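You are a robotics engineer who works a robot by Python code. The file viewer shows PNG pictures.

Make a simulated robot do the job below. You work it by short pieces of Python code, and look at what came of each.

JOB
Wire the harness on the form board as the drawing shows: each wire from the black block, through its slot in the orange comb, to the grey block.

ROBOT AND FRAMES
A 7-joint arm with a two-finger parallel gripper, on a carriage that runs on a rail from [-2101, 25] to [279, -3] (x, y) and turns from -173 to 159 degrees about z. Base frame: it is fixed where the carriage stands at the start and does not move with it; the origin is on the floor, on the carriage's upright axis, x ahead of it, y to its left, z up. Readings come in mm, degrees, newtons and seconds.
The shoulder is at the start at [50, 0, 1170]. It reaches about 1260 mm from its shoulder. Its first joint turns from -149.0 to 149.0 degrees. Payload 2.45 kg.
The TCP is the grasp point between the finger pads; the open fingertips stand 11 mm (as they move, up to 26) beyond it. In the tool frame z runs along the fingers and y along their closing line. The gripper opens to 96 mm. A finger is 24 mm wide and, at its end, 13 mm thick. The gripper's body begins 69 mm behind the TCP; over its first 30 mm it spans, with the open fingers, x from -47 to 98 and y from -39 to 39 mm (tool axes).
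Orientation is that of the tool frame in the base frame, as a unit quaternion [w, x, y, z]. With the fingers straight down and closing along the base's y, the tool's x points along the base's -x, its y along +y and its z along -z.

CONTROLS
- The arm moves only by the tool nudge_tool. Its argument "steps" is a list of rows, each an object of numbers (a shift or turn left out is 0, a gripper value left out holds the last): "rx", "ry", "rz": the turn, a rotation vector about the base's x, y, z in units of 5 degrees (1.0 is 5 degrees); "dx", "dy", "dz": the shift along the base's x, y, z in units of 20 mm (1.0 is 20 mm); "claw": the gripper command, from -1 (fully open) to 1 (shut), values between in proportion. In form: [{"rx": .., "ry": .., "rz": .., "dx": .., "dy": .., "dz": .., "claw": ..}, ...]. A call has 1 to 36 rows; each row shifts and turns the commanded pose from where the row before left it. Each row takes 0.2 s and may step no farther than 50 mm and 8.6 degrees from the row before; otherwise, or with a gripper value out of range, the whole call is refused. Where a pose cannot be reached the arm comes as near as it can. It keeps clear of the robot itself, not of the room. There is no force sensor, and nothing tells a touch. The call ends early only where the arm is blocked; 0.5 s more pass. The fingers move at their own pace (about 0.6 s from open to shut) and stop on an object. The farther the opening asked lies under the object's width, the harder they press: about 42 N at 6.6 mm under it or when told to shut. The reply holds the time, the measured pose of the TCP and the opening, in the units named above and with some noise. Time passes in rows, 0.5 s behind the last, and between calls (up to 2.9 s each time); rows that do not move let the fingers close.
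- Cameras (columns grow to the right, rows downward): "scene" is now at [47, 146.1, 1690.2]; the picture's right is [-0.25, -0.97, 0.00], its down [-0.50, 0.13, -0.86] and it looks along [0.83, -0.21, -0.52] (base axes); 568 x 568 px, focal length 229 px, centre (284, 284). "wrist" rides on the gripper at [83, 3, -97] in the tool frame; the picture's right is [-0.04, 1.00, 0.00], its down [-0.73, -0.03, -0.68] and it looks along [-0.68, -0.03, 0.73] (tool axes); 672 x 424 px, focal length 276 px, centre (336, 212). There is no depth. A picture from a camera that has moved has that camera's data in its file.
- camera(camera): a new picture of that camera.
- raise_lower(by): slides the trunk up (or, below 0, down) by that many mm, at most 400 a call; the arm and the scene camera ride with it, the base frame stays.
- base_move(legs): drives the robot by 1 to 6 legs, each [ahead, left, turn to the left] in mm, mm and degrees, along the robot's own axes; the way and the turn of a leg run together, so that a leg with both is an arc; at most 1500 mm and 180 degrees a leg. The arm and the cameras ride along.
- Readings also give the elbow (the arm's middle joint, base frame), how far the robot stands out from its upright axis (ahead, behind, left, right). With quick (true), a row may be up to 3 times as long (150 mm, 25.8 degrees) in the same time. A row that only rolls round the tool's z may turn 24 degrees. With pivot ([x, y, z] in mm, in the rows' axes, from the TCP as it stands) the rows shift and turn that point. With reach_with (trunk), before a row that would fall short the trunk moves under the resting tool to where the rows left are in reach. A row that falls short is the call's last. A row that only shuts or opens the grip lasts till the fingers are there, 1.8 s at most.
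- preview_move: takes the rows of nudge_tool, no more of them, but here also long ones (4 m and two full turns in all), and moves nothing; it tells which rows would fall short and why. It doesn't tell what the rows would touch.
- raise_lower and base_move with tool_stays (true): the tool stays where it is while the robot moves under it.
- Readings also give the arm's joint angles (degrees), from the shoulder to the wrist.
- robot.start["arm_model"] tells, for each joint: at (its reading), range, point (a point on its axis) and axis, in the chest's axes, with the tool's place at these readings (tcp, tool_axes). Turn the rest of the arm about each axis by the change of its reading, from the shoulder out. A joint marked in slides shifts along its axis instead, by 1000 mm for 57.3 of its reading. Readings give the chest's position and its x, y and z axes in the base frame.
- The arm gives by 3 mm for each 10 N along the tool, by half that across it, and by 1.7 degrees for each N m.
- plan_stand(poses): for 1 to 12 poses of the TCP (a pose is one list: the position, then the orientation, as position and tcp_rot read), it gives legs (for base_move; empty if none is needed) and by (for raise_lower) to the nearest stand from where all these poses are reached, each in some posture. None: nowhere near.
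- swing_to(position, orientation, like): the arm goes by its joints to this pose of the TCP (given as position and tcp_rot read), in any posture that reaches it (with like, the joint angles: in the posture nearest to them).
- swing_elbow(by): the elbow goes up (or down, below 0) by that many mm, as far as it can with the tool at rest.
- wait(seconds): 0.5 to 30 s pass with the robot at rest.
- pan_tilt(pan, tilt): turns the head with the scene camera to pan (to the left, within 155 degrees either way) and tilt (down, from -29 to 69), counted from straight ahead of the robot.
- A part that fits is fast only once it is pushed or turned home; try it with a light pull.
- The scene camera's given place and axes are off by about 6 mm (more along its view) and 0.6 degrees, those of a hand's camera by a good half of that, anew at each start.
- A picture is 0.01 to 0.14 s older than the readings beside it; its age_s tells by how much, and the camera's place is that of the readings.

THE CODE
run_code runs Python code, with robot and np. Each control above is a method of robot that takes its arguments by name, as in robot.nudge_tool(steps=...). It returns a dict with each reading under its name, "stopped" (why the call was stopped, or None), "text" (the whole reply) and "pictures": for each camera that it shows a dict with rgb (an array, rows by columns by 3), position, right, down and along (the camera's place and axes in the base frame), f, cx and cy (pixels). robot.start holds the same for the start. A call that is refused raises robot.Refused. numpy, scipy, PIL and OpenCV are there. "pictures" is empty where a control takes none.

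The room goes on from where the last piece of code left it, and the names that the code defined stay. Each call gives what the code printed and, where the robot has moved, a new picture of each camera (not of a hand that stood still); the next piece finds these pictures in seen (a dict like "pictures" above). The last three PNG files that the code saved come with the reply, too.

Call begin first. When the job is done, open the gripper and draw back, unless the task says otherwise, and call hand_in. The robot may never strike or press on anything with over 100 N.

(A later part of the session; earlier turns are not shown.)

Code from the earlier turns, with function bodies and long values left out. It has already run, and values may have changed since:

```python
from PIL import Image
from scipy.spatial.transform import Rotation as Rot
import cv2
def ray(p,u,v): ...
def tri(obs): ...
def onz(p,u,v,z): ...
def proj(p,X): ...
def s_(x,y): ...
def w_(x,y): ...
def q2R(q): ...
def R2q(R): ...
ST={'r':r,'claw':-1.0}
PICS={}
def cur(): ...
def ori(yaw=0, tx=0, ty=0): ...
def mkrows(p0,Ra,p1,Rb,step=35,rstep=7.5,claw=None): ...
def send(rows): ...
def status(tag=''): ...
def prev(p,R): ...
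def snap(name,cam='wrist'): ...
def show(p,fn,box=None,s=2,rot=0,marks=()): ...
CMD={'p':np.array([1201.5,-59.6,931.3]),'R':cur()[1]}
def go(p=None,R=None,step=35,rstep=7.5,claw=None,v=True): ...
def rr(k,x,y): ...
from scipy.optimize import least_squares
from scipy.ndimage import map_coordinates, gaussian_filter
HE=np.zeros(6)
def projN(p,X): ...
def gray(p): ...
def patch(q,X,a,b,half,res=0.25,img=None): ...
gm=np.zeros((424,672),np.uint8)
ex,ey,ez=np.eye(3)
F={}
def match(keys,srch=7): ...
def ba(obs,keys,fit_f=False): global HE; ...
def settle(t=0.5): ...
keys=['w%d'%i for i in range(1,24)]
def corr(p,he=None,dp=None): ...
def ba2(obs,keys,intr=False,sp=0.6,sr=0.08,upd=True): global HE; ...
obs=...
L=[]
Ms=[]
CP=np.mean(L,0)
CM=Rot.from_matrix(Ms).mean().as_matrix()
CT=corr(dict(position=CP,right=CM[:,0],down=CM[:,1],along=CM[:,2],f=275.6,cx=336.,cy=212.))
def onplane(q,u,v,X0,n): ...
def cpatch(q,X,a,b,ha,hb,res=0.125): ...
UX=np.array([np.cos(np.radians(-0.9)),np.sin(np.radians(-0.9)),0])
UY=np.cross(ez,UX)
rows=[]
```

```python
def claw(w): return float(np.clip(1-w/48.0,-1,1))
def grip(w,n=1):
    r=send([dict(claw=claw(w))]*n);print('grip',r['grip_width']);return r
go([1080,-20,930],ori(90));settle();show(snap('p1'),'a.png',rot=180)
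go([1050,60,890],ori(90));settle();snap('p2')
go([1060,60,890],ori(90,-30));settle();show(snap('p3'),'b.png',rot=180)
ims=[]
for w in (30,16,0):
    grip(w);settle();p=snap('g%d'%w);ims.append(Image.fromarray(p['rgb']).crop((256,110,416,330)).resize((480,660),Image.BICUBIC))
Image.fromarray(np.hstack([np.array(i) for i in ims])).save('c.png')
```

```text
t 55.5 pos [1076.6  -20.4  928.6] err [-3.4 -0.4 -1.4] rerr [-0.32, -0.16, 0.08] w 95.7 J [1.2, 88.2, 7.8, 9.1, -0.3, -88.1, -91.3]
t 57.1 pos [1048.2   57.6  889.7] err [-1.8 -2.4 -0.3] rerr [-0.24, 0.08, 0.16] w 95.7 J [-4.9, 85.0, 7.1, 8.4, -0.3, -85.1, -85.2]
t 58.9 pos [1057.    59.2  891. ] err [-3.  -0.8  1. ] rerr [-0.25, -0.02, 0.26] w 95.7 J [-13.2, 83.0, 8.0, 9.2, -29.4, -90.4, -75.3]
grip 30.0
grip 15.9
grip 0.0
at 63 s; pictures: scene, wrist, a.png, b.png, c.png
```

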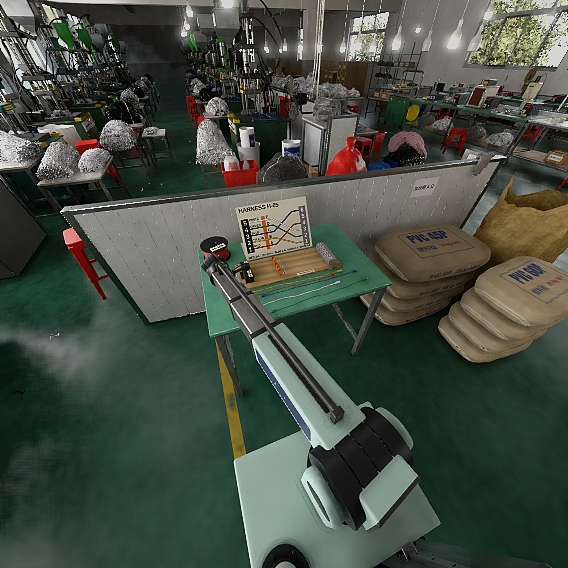

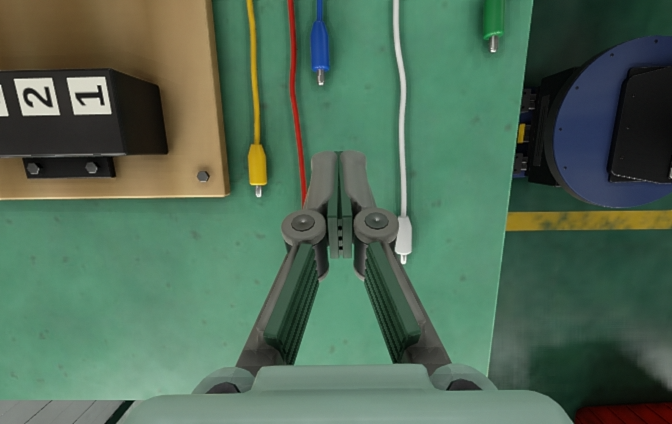

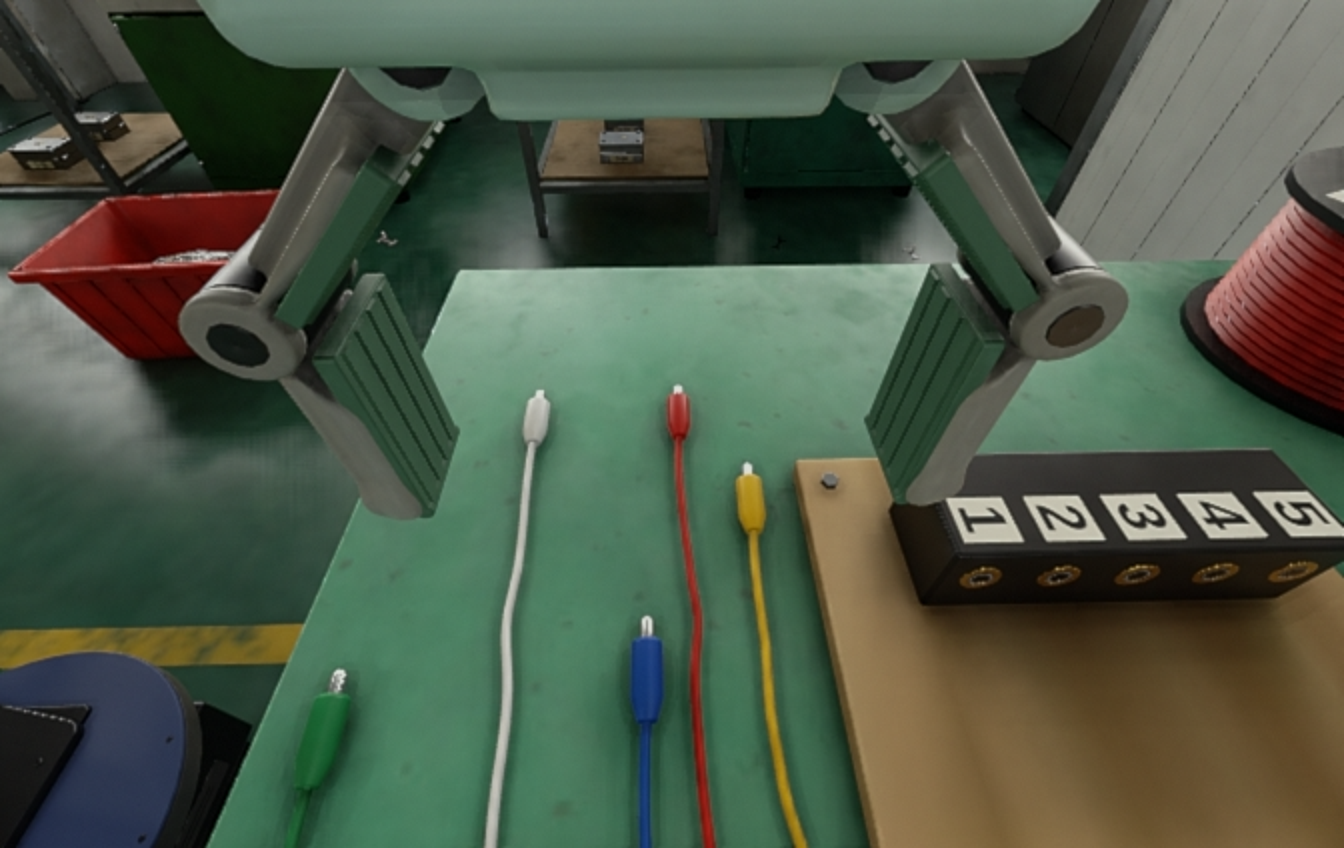

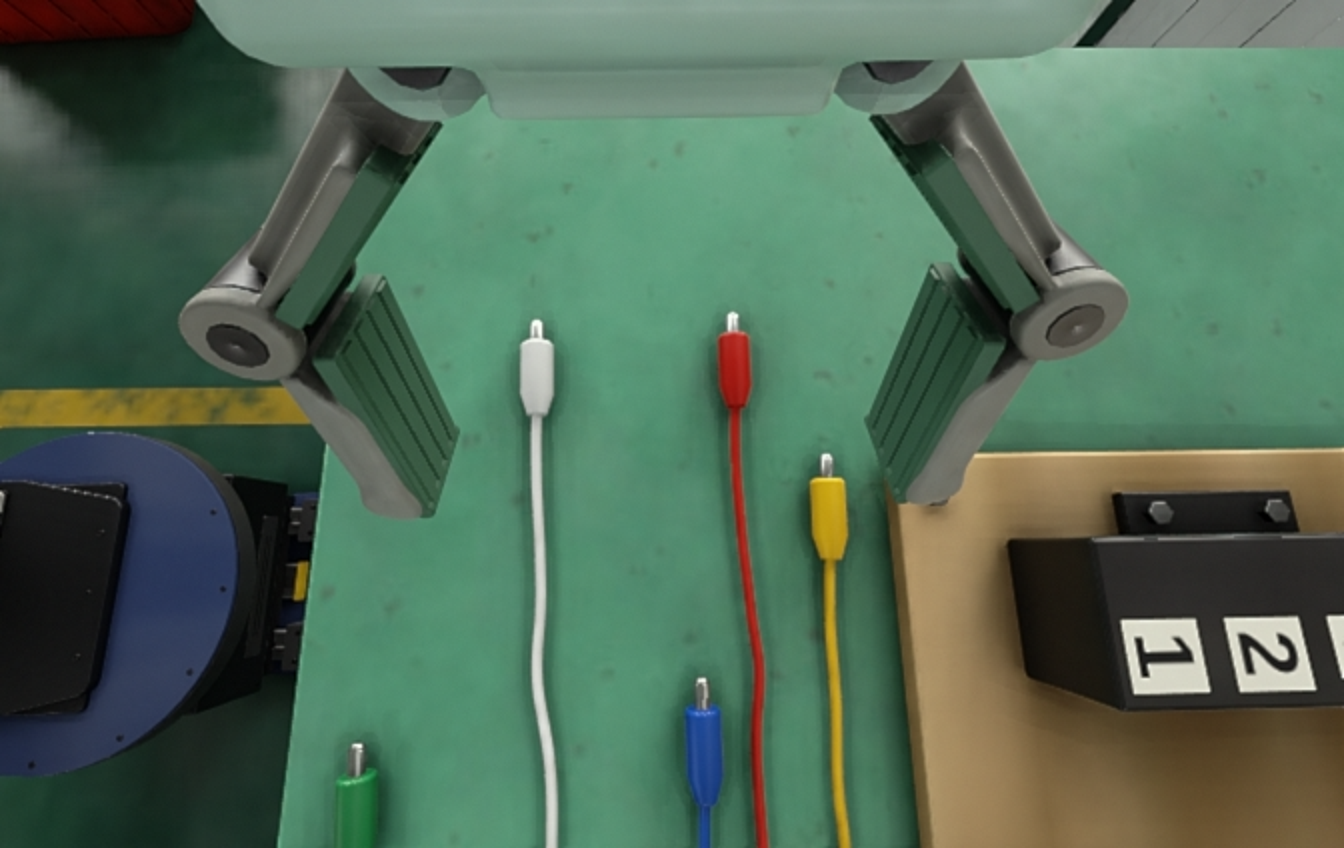

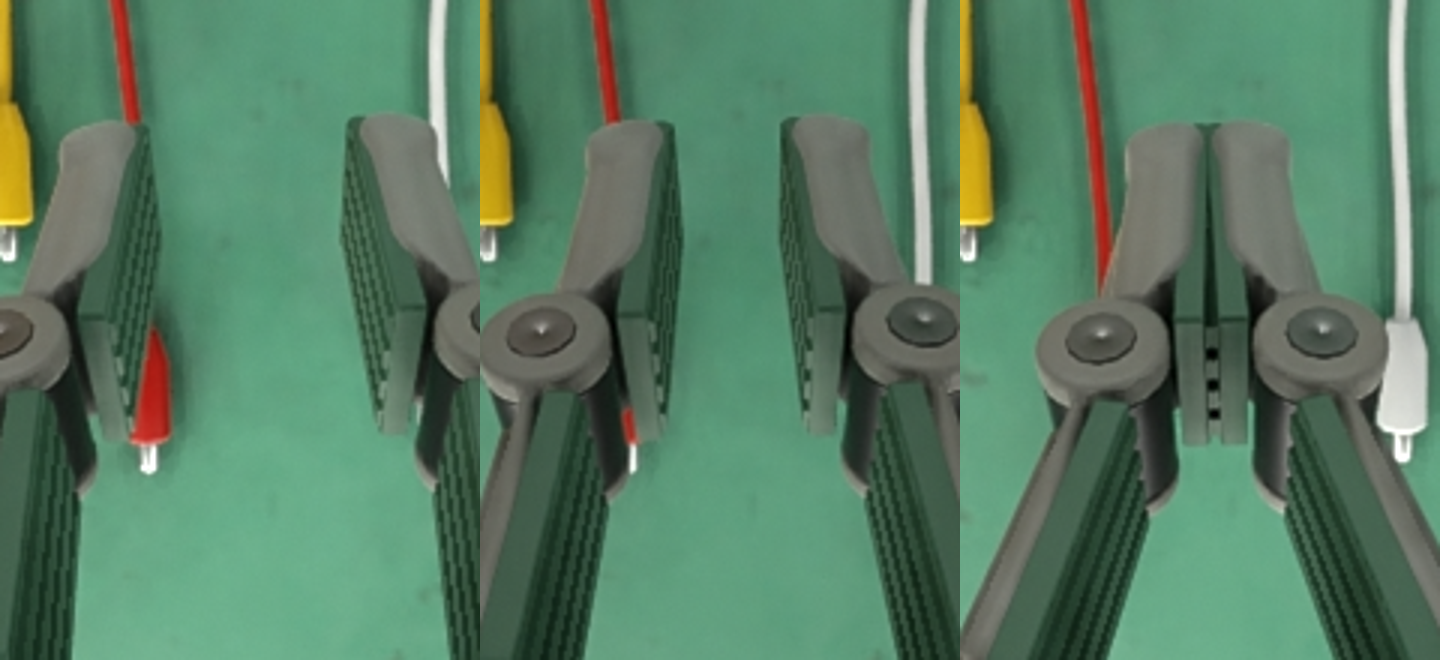

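```python
def cc(x,y,i): return (256+(x-480*i)/3,110+y/3)
for nm,x,y,i in [('30 nearL',146,126,0),('30 nearR',350,118,0),('16 nearL',673,124,1),('16 nearR',783,119,1),('0 near',1208,125,2),('30 topnearL',104,320,0),('30 topnearR',396,308,0)]:
    print(nm,onplane(CT,*cc(x,y,i),[11.5,0,0],ex))
for nm,x,y,i in [('30 farL',161,238,0),('30 farR',340,236,0),('16 farL',683,232,1),('16 farR',780,230,1)]:
    print(nm,onplane(CT,*cc(x,y,i),[-11.5,0,0],ex))
def rc(k,x,y): return (corr(PICS[k]),672-x/2,424-y/2)
print('blue tip',tri([rc('p1',647,618),rc('p3',702,679),rc('w14',1104,813),rc('w3',362,545)]))
print('blue rear',tri([rc('p1',646,724),rc('p3',705,805),rc('w14',1049,699),rc('w3',331,628)]))
print('red tip',tri([rc('p1',678,387),rc('p3',732,314),rc('w3',466,352)]))
print('red rear',tri([rc('p1',679,438),rc('p3',736,408)]))
print('board corner',tri([rc('p1',797,461),rc('w3',546,412),rc('w19',25,713)]))
# top-down views on z=807
def topview(q,x0,x1,y0,y1,z,res):
    X=np.array([(x0+x1)/2,(y0+y1)/2,z]);im=cpatch(q,X,-ey,-ex,(y1-y0)/2,(x1-x0)/2,res)
    return im
def grid(im,x0,x1,y0,y1,res,st=10):
    im=im.copy()
    for x in np.arange(np.ceil(x0/st)*st,x1,st):
        v=int(round((x1-x)/res));cv2.line(im,(0,v),(6,v),(255,255,0),1);cv2.putText(im,'%d'%x,(8,v+4),0,0.35,(255,255,0),1)
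        for y in np.arange(np.ceil(y0/st)*st,y1,st):
            cv2.circle(im,(int(round((y1-y)/res)),v),1,(255,0,255),-1)
    for y in np.arange(np.ceil(y0/st)*st,y1,st):
        u=int(round((y1-y)/res));cv2.line(im,(u,0),(u,6),(255,255,0),1);cv2.putText(im,'%d'%y,(u-12,18),0,0.35,(255,255,0),1)
    return im
ims=[grid(topview(corr(PICS[k]),1030,1110,-90,120,807,1/6),1030,1110,-90,120,1/6) for k in ('p3','p1')]
Image.fromarray(np.vstack(ims)).save('a.png')
```

```text
30 nearL [ 11.5 -15.9  24. ]
30 nearR [11.5 15.6 24.3]
16 nearL [11.5 -8.6 24.1]
16 nearR [11.5  8.4 24.5]
0 near [11.5 -0.1 23.3]
30 topnearL [ 11.5 -17.2 -19.4]
30 topnearR [ 11.5  16.6 -18.9]
30 farL [-11.5 -16.   25.5]
30 farR [-11.5  15.1  24.5]
16 farL [-11.5  -8.7  26.8]
16 farR [-11.5   8.3  26.5]
blue tip (array([1068.8,   -8.3,  807.8]), [0.3, 0.1, 1.0, 0.7])
blue rear (array([1068.5,  -45.5,  807.1]), [0.5, 0.4, 1.3, 0.9])
red tip (array([1085.8,  121.7,  808.1]), [0.2, 0.1, 0.2])
red rear (array([1085. ,   84.5,  808. ]), [0.2, 0.2])
board corner (array([1141. ,   65.1,  812.1]), [0.8, 0.6, 0.8])
at 63 s; pictures: a.png
```

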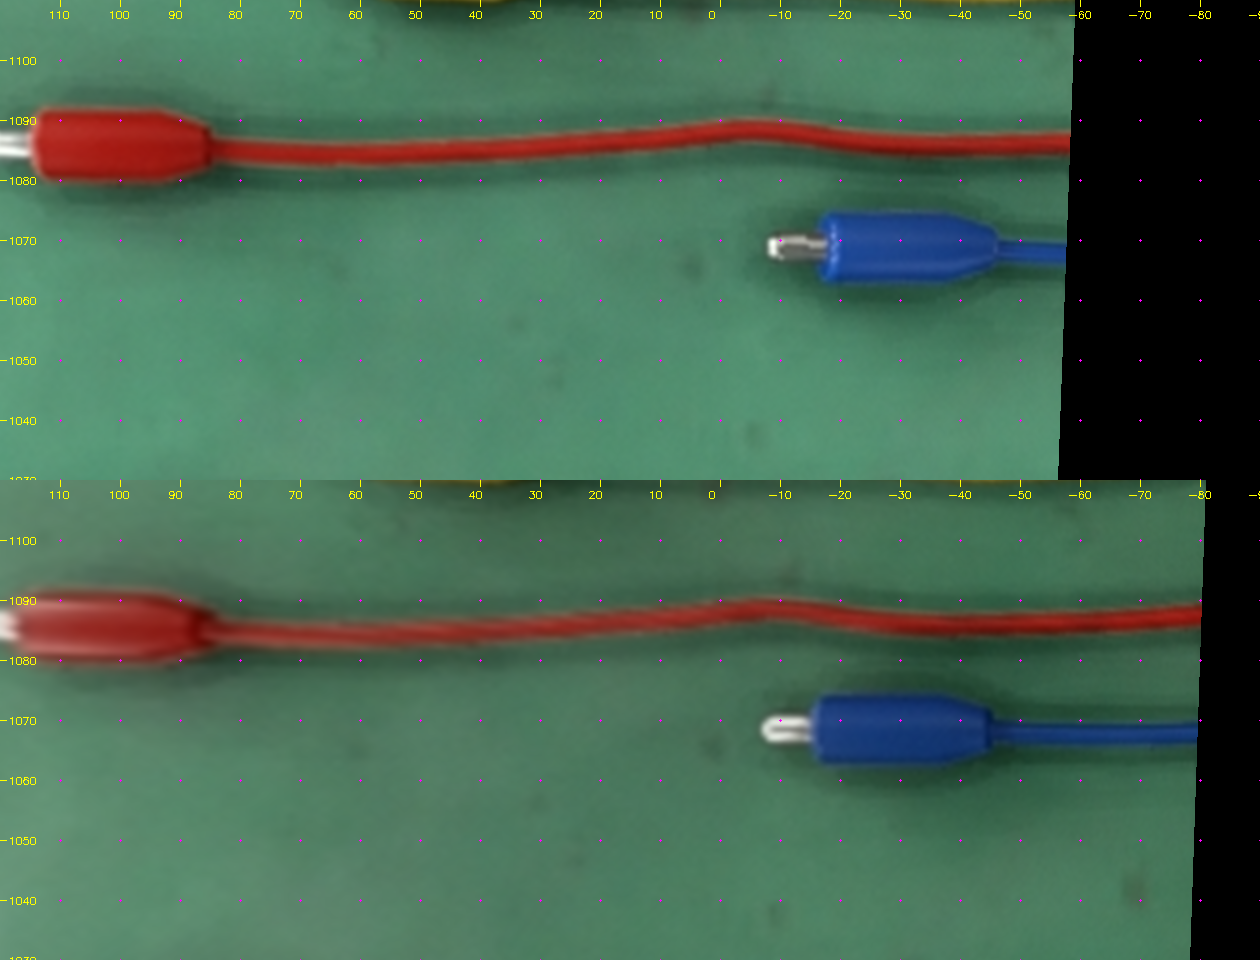

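```python
import time
CTM=np.array([CT['right'],CT['down'],CT['along']]).T;CTP=CT['position']
def toolpose(q):
    M=np.array([q['right'],q['down'],q['along']]).T@CTM.T
    return q['position']-M@CTP,Rot.from_matrix(M)
def look(name='last'):
    p=snap(name);q=corr(p);return q
def fine(p,R,n=3,tol=0.5,rtol=0.25,meas=None,v=True):
    p=np.array(p,float)
    for i in range(n+1):
        q=(meas or look)();t,Rm=toolpose(q);e=p-t;er=(R*Rm.inv()).as_rotvec(degrees=True)
        if v: print('  fine e',e.round(2).tolist(),'er',er.round(2).tolist())
        if i==n or (np.abs(e).max()<tol and np.abs(er).max()<rtol): break
        go(CMD['p']+e*0.9,Rot.from_rotvec(er*0.8,degrees=True)*CMD['R'],v=False)
    return q
def plugmarks(tip,d):
    tip=np.array(tip,float);d=np.array(d,float);s=np.cross(d,ez);s/=np.linalg.norm(s)
    return [tip,tip-9*d+5.7*s,tip-9*d-5.7*s,tip-29*d+5.7*s,tip-29*d-5.7*s,tip-37*d]
def dirv(yaw): # direction the pin points for tool yaw
    return -ori(yaw).as_matrix()[:,0]
grip(26)
tip=np.array([1085.8,122.3,807]);yaw=88.8;d=dirv(yaw);print(d)
G=tip-25*d;G[2]=845
go(G+[0,0,25],ori(yaw));go(G,ori(yaw),step=15)
q=fine(G,ori(yaw))
show(q,'a.png',box=(256,120,416,280),s=6,rot=180,marks=plugmarks(tip,d))
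```

```text
grip 25.9
[0. 1. 0.]
t 65.4 pos [1083.6   97.   870.3] err [-1.7 -0.3  0.3] rerr [-0.08, -0.08, 0.07] w 25.9 J [-7.6, 83.8, 8.3, 9.5, -0.1, -83.7, -81.2]
t 66.4 pos [1084.1   97.9  844.2] err [-1.2  0.6 -0.8] rerr [-0.08, -0.24, 0.07] w 25.9 J [-7.6, 81.9, 8.4, 9.6, -0.1, -81.8, -81.2]
  fine e [0.6, 0.13, 0.99] er [0.06, 0.23, -0.15]
  fine e [1.43, 1.12, -0.02] er [-0.02, 0.2, 0.01]
  fine e [0.24, -0.37, -0.83] er [0.05, 0.27, -0.02]
  fine e [-0.8, 0.19, -1.58] er [-0.09, -0.37, -0.07]
at 68 s; pictures: scene, wrist, a.png
```

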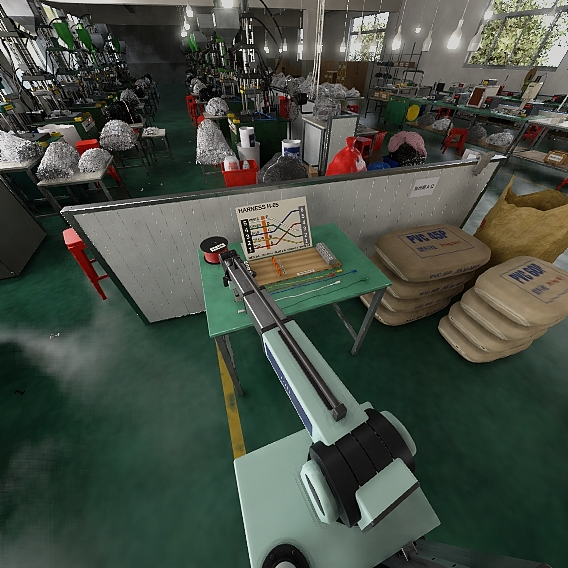

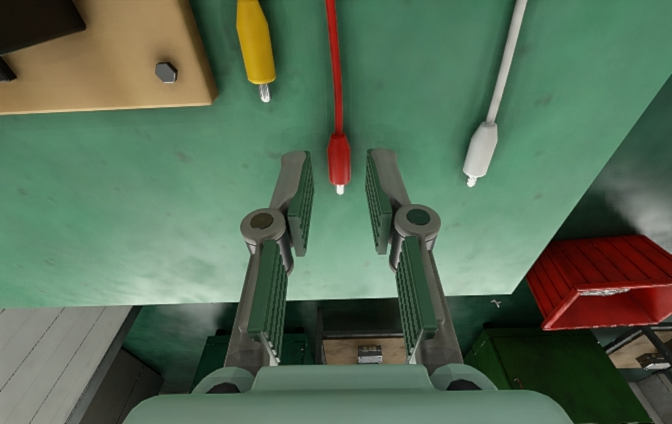

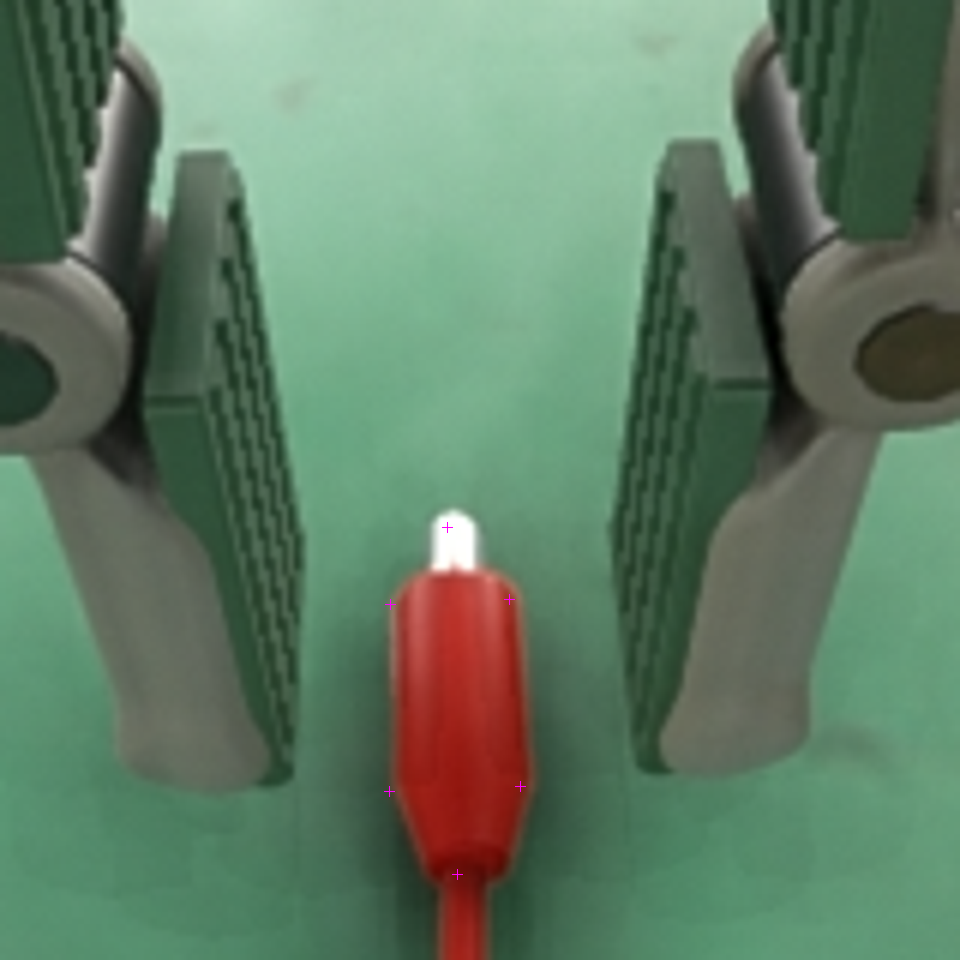

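```python
t,Rm=toolpose(look());print(t,cur()[0],CMD['p'])
go(CMD['p']+[0,0,829.2-t[2]],step=6)
q=look('r_pre');t,Rm=toolpose(q);print(t)
show(q,'a.png',box=(276,130,396,250),s=7,rot=180,marks=plugmarks(tip,d))
grip(0);settle()
q=look('r_held');t,Rm=toolpose(q);print(t)
show(q,'b.png',box=(276,130,396,250),s=7,rot=180,marks=plugmarks(tip,d))
```

```text
[1086.1   97.1  846.6] [1086.3   98.8  845.5] [1087.3   98.1  845.1]
t 69.3 pos [1087.    97.6  827.3] err [-0.3 -0.5 -0.5] rerr [-0.06, -0.24, 0.36] w 25.9 J [-7.5, 80.7, 8.6, 9.8, 0.1, -81.0, -81.3]
[1085.6   97.1  827. ]
grip 12.0
[1085.6   96.9  827. ]
at 71 s; pictures: scene, wrist, a.png, b.png
```

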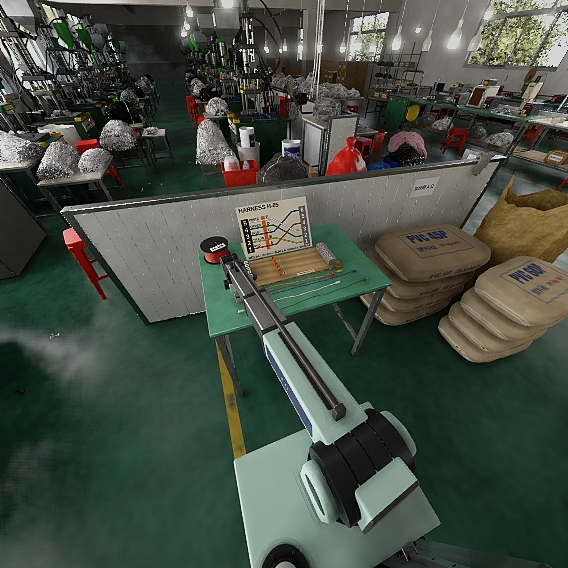

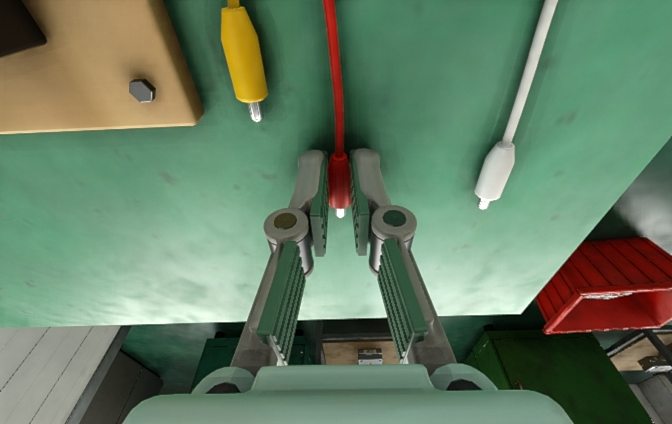

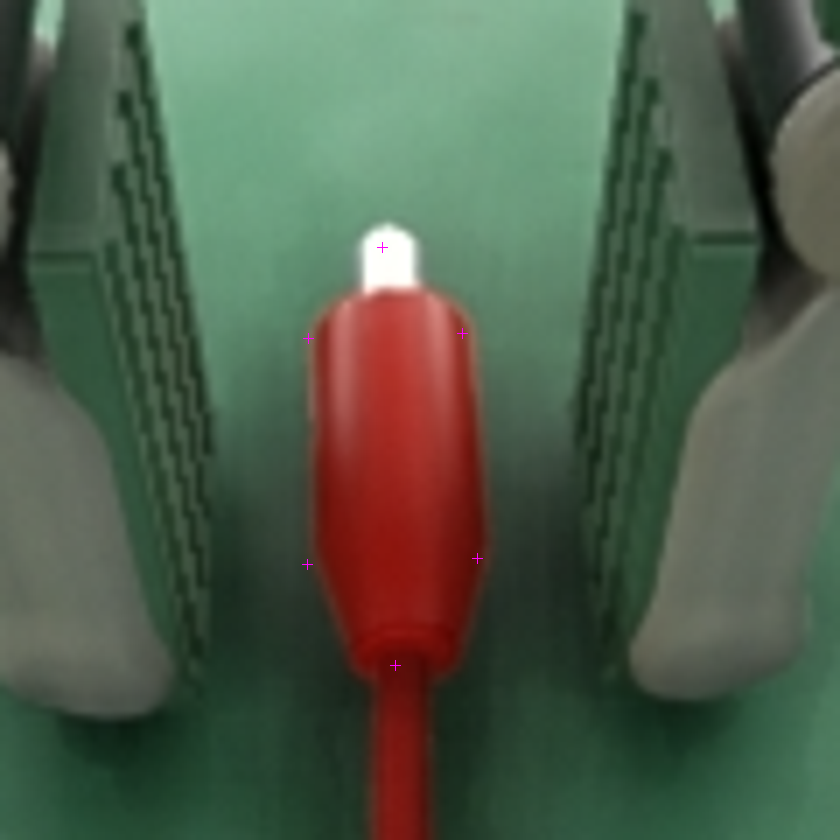

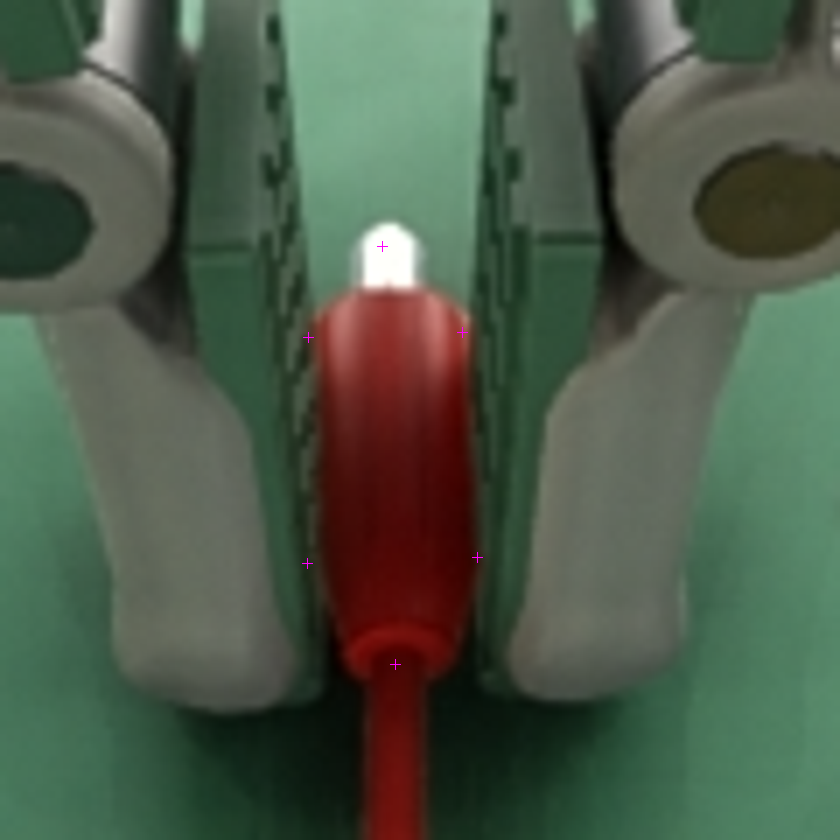

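```python
SOCK={}
for i in range(5): SOCK['b%d'%(i+1)]=np.array([1244.7,-10.7,837.0])+UX*28*(i-2)
for i in range(6): SOCK['g%d'%(i+1)]=np.array([1224.3,-440.6,837.0])+UX*28*(i-2)
for n,f in F.items():
    if 'ref' not in f: continue
    q=corr(PICS[f['ref']]);o,dd=ray(q,*f['ruv']);Xr=o+dd*((f['X']-o)@f['n'])/(dd@f['n'])
    f['T']=gaussian_filter(patch(q,Xr,f['a'],f['b'],f['h'])[0],2.5)
def gmask(w):
    m=np.zeros((424,672),np.uint8)
    if w>60: return gm
    for s in (-1,1):
        a=w*1.05;b=w*1.5;c=w*0.9
        pts=[[340+s*(a-3),147],[340+s*(a+33),147],[340+s*(b+38),200],[340+s*(b+62),212],[340+s*(b+62),245],[340+s*(110+w*0.6),365],[340+s*(45+w*.6),365],[340+s*(b+10),280],[340+s*(a-3),262]]
        cv2.fillPoly(m,[np.array(pts,np.int32)],1)
    m[360:,115:580]=1
    m[0:225,330:350]|=np.uint8(w<14)
    return m
def locate(name='last',srch=4,v=False,p=None):
    if p is None: p=snap(name)
    p.pop('dp',None);q=corr(p);m=gmask(ST['r']['grip_width']);img=gray(q);ob=[]
    for n,f in F.items():
        if 'T' not in f: continue
        d=q['position']-f['X'];dist=np.linalg.norm(d)
        if d@f['n']/dist<0.3 or -(d@q['along'])<30 or dist>420: continue
        _,uv=patch(q,f['X'],f['a'],f['b'],f['h']-2,2,img)
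        if uv[...,0].min()<4 or uv[...,0].max()>667 or uv[...,1].min()<4 or uv[...,1].max()>419: continue
        if m[uv[...,1].astype(int),uv[...,0].astype(int)].mean()>0.03: continue
        I=gaussian_filter(patch(q,f['X'],f['a'],f['b'],f['h']+srch,img=img)[0],2.5)
        mm=cv2.matchTemplate(I,f['T'],cv2.TM_CCOEFF_NORMED);_,mx,_,loc=cv2.minMaxLoc(mm)
        if mx<0.85 or min(loc)==0 or max(loc)==mm.shape[0]-1: continue
        x,y=loc
        sx=0.5*(mm[y,x-1]-mm[y,x+1])/(mm[y,x-1]-2*mm[y,x]+mm[y,x+1]);sy=0.5*(mm[y-1,x]-mm[y+1,x])/(mm[y-1,x]-2*mm[y,x]+mm[y+1,x])
        off=np.array([x+sx,y+sy])*0.25-srch
        ob.append((n,proj(q,f['X']+off[0]*f['a']+off[1]*f['b'])))
    if ob:
        def res(x):
            qq=corr(p,dp=x);r=np.ravel([proj(qq,F[n]['X'])-uv for n,uv in ob])/0.2
            r=np.sign(r)*np.sqrt(2*(np.sqrt(1+r*r)-1))
            return np.concatenate([r,x[:3]/0.7,x[3:]/0.08])
        s=least_squares(res,np.zeros(6));p['dp']=s.x
        if v: print('  loc',[o[0] for o in ob],'dp',s.x.round(2).tolist(),'cost',round(s.cost,1))
    elif v: print('  loc: no features')
    return corr(p)
t,Rm=toolpose(corr(PICS['r_held']))
TIP=Rm.inv().apply(np.array([1086.0,122.6,807.3])-t);TIP[1]=0;print('tip in tool',TIP)
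def tcp_for(tipw,R): return np.array(tipw)-R.apply(TIP)
go(CMD['p']+[0,0,30],step=10)
go([1110,60,910],step=20)
RB=ori(89.1);RG=ori(-90.9)
go([1189,-60,910],RB,step=20)
go(tcp_for(SOCK['b1']-UY*15,RB)+[0,0,10],RB,step=12)
q=locate('r1',v=True);t,Rm=toolpose(q);print(t+Rm.apply(TIP)-SOCK['b1'])
show(q,'a.png',s=2,rot=180)
show(q,'b.png',box=(276,130,396,250),s=7,rot=180,marks=plugmarks(t+Rm.apply(TIP),-Rm.as_matrix()[:,0])+[SOCK['b1']])
```

```text
tip in tool [-25.6   0.   19.8]
t 71.5 pos [1085.3   97.4  858.2] err [-2.  -0.7  0.4] rerr [-0.06, -0.24, 0.36] w 12.0 J [-7.5, 82.8, 8.5, 9.7, 0.1, -83.1, -81.3]
t 72.8 pos [1108.1   60.9  910.9] err [-1.9  0.9  0.9] rerr [0.02, -0.32, 0.19] w 12.0 J [-4.6, 86.9, 8.9, 10.1, 0.2, -87.2, -84.2]
t 75.1 pos [1187.6  -60.6  911. ] err [-1.4 -0.6  1. ] rerr [-0.48, 0.17, -0.4] w 12.0 J [3.7, 87.2, 11.1, 12.3, -0.5, -87.2, -92.5]
t 76.5 pos [1187.6  -48.3  867.3] err [-0.5  2.1  0.5] rerr [0.0, 0.0, 0.25] w 12.0 J [3.0, 84.3, 11.2, 12.3, 0.0, -84.2, -92.4]
  loc ['b3', 'b4', 'lb4', 'b5', 'lb5'] dp [0.4, -0.31, 0.27, -0.0, -0.04, -0.02] cost 1.6
[ -0.8 -14.2  10.7]
at 77 s; pictures: scene, wrist, a.png, b.png
```

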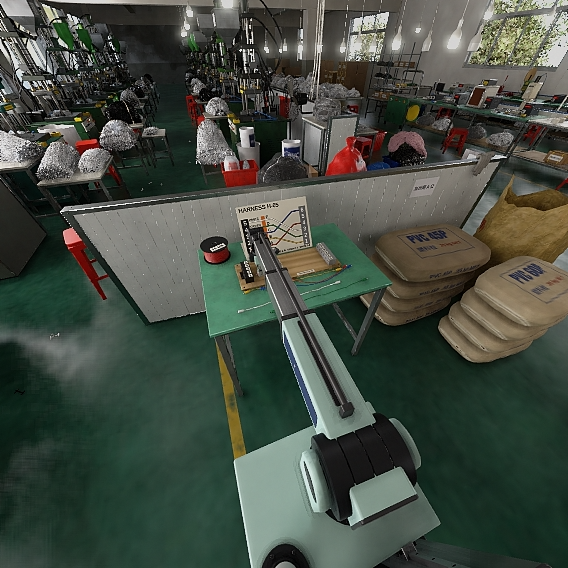

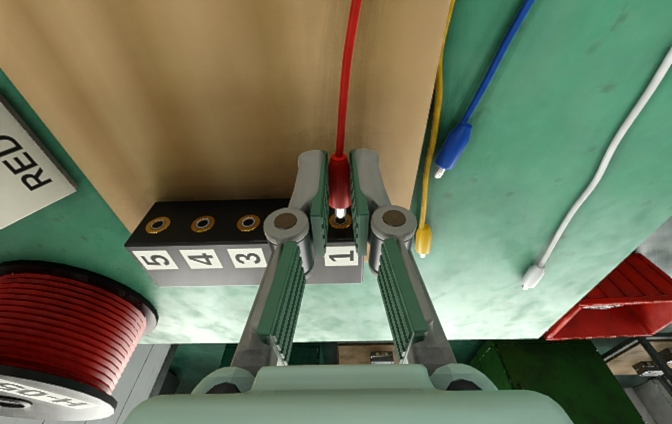

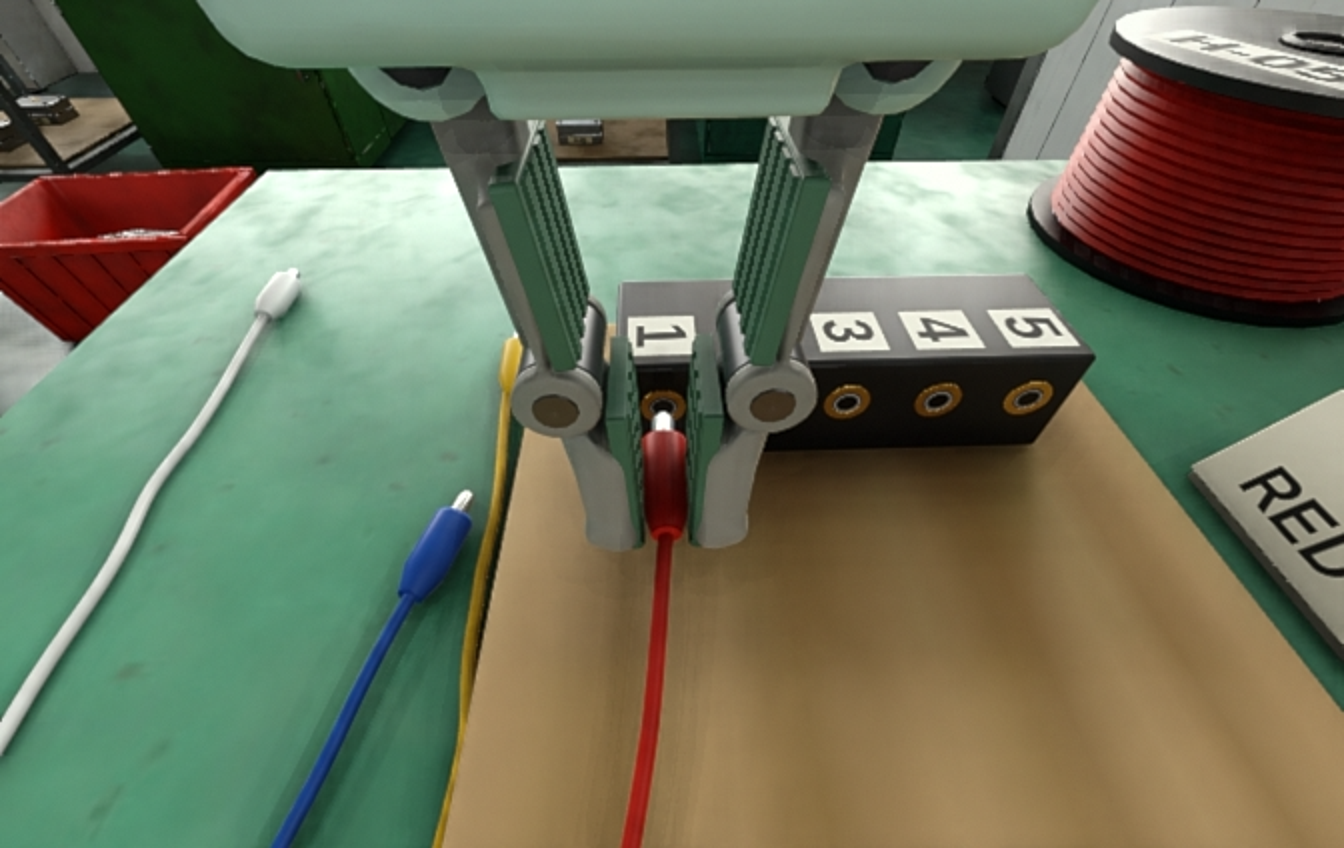

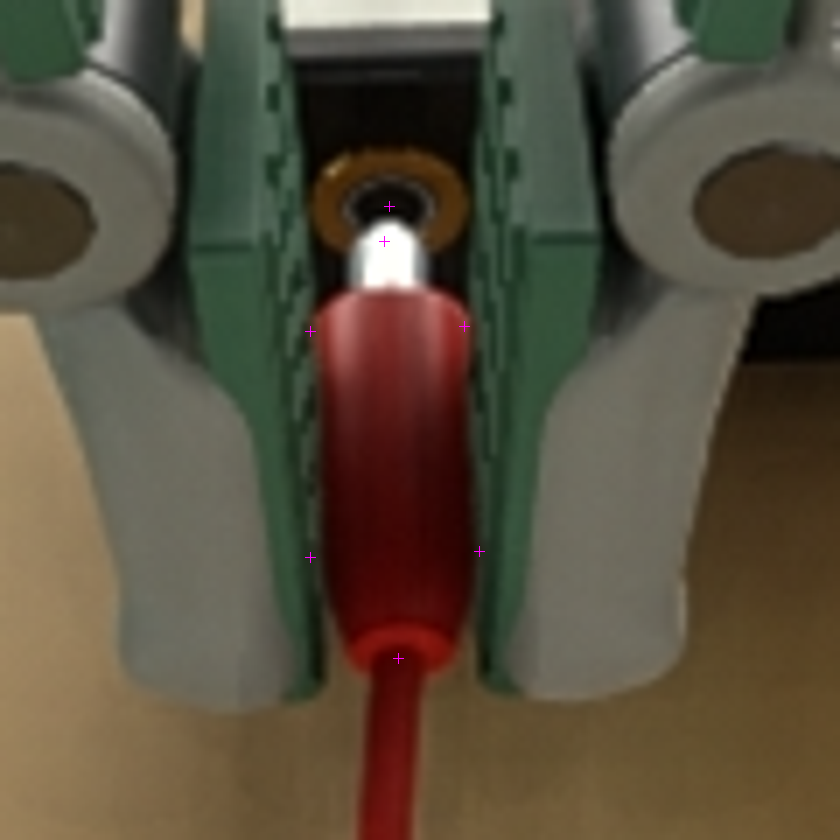

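```python
TIP[1]=-0.4
def tiperr(q,s):
    t,Rm=toolpose(q);w=t+Rm.apply(TIP)-SOCK[s];n=UY if s[0]=='b' else -UY
    return np.array([w@UX,w@n,w[2]])   # lateral, depth (+ is in), height
def zoom(q,s,fn):
    t,Rm=toolpose(q)
    show(q,fn,box=(276,140,396,260),s=7,rot=180,marks=[t+Rm.apply(TIP),SOCK[s]])
def align(s,depth,n=4,tol=0.45):
    nn=UY if s[0]=='b' else -UY
    for i in range(n+1):
        q=locate();e=tiperr(q,s);print('  tip',e.round(2).tolist())
        if i==n or (abs(e[0])<tol and abs(e[2])<tol and abs(e[1]-depth)<1.2): break
        g=0.9 if np.abs(e-[0,depth,0]).max()>2 else 0.7
        go(CMD['p']+g*(-e[0]*UX+(depth-e[1])*nn-e[2]*ez),step=8,v=False)
    return q
q=align('b1',-3.5);zoom(q,'b1','a.png')
```

```text
tip [-0.2, -14.29, 10.68]
  tip [0.55, -5.16, 0.21]
  tip [0.02, -3.92, 0.36]
at 82 s; pictures: scene, wrist, a.png
```

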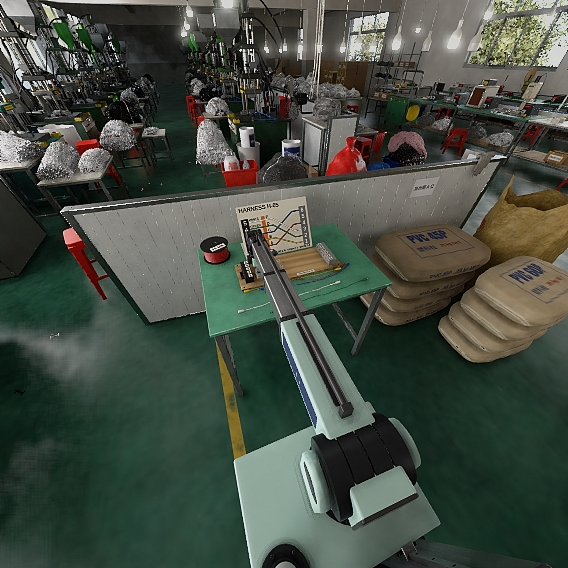

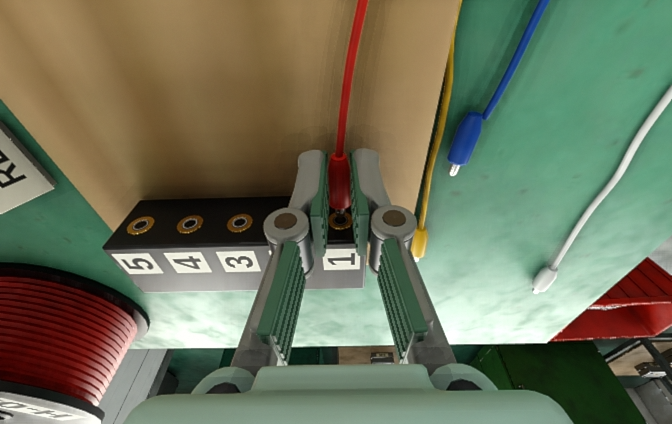

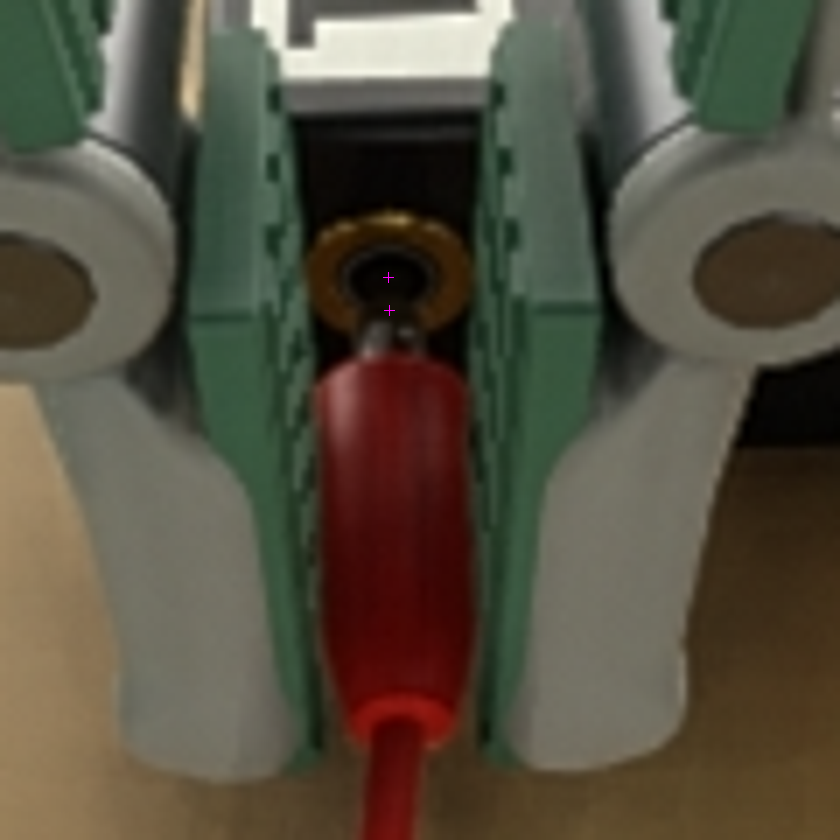

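```python
def push(s,steps,tag='i'):
    nn=UY if s[0]=='b' else -UY
    ims=[]
    for d in steps:
        go(CMD['p']+nn*d,step=1.5,v=False);q=locate();e=tiperr(q,s)
        t,Rm=toolpose(q)
        print('  step',d,'tip',e.round(2).tolist(),'lag',round(float((CMD['p']-t)@nn),2),'rerr',(Rm*CMD['R'].inv()).as_rotvec(degrees=True).round(2).tolist(),'w',ST['r']['grip_width'])
        ims.append(np.array(Image.fromarray(q['rgb']).crop((310,145,370,255)).resize((300,550),Image.BICUBIC).rotate(180)))
    Image.fromarray(np.hstack(ims)).save('a.png')
    return q
q=push('b1',[3,3,3,3])
```

```text
step 3 tip [0.06, -0.92, 0.19] lag -0.18 rerr [0.08, -0.12, 0.27] w 12.0
  step 3 tip [0.0, 1.14, 0.02] lag 0.74 rerr [-0.0, -0.27, 0.05] w 12.0
  step 3 tip [0.09, 2.0, 0.2] lag 2.74 rerr [-0.38, -0.18, 0.08] w 12.0
  step 3 tip [0.12, 4.05, 0.05] lag 3.62 rerr [-0.57, -0.31, 0.12] w 12.0
at 89 s; pictures: scene, wrist, a.png
```

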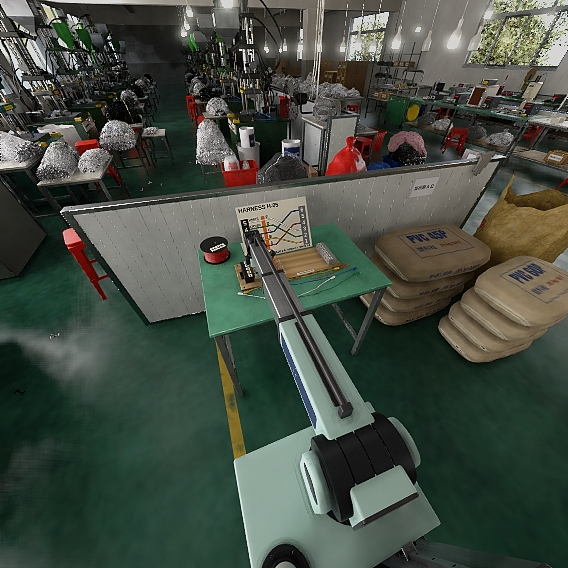

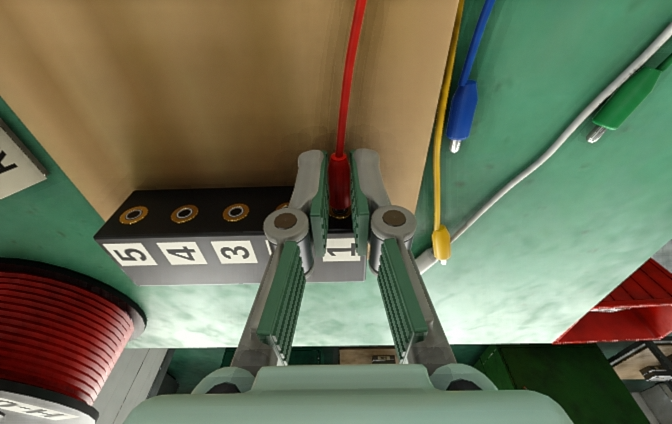

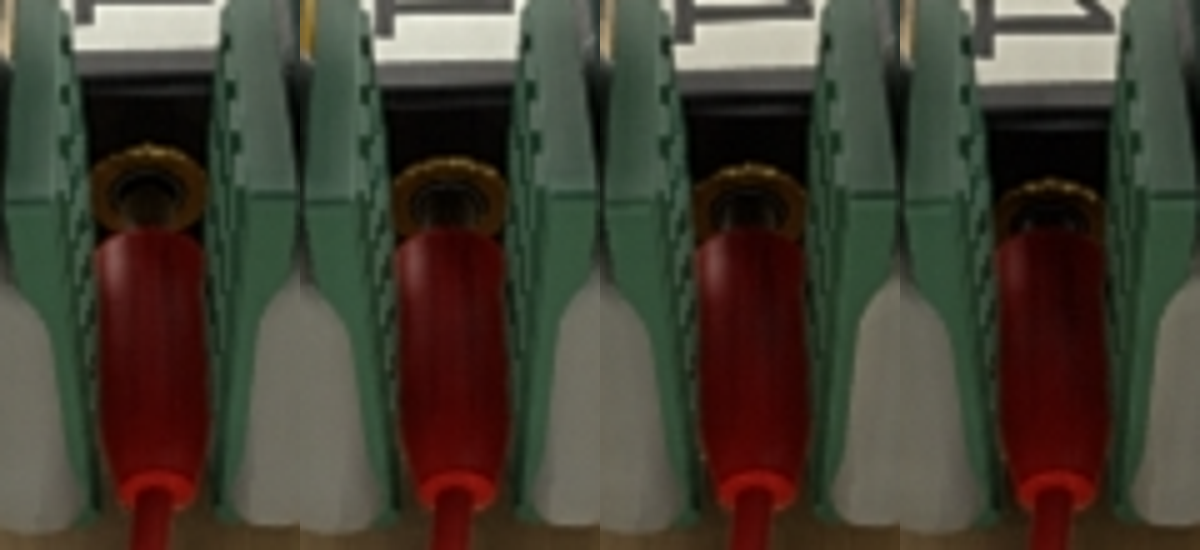

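```python
s1=snap('s1','scene');show(s1,'a.png',box=(200,230,400,340),s=6)
show(PICS['s0'],'b.png',box=(200,230,400,340),s=6)
show(look(),'c.png',rot=180)
```

```text
at 93 s; pictures: a.png, b.png, c.png
```

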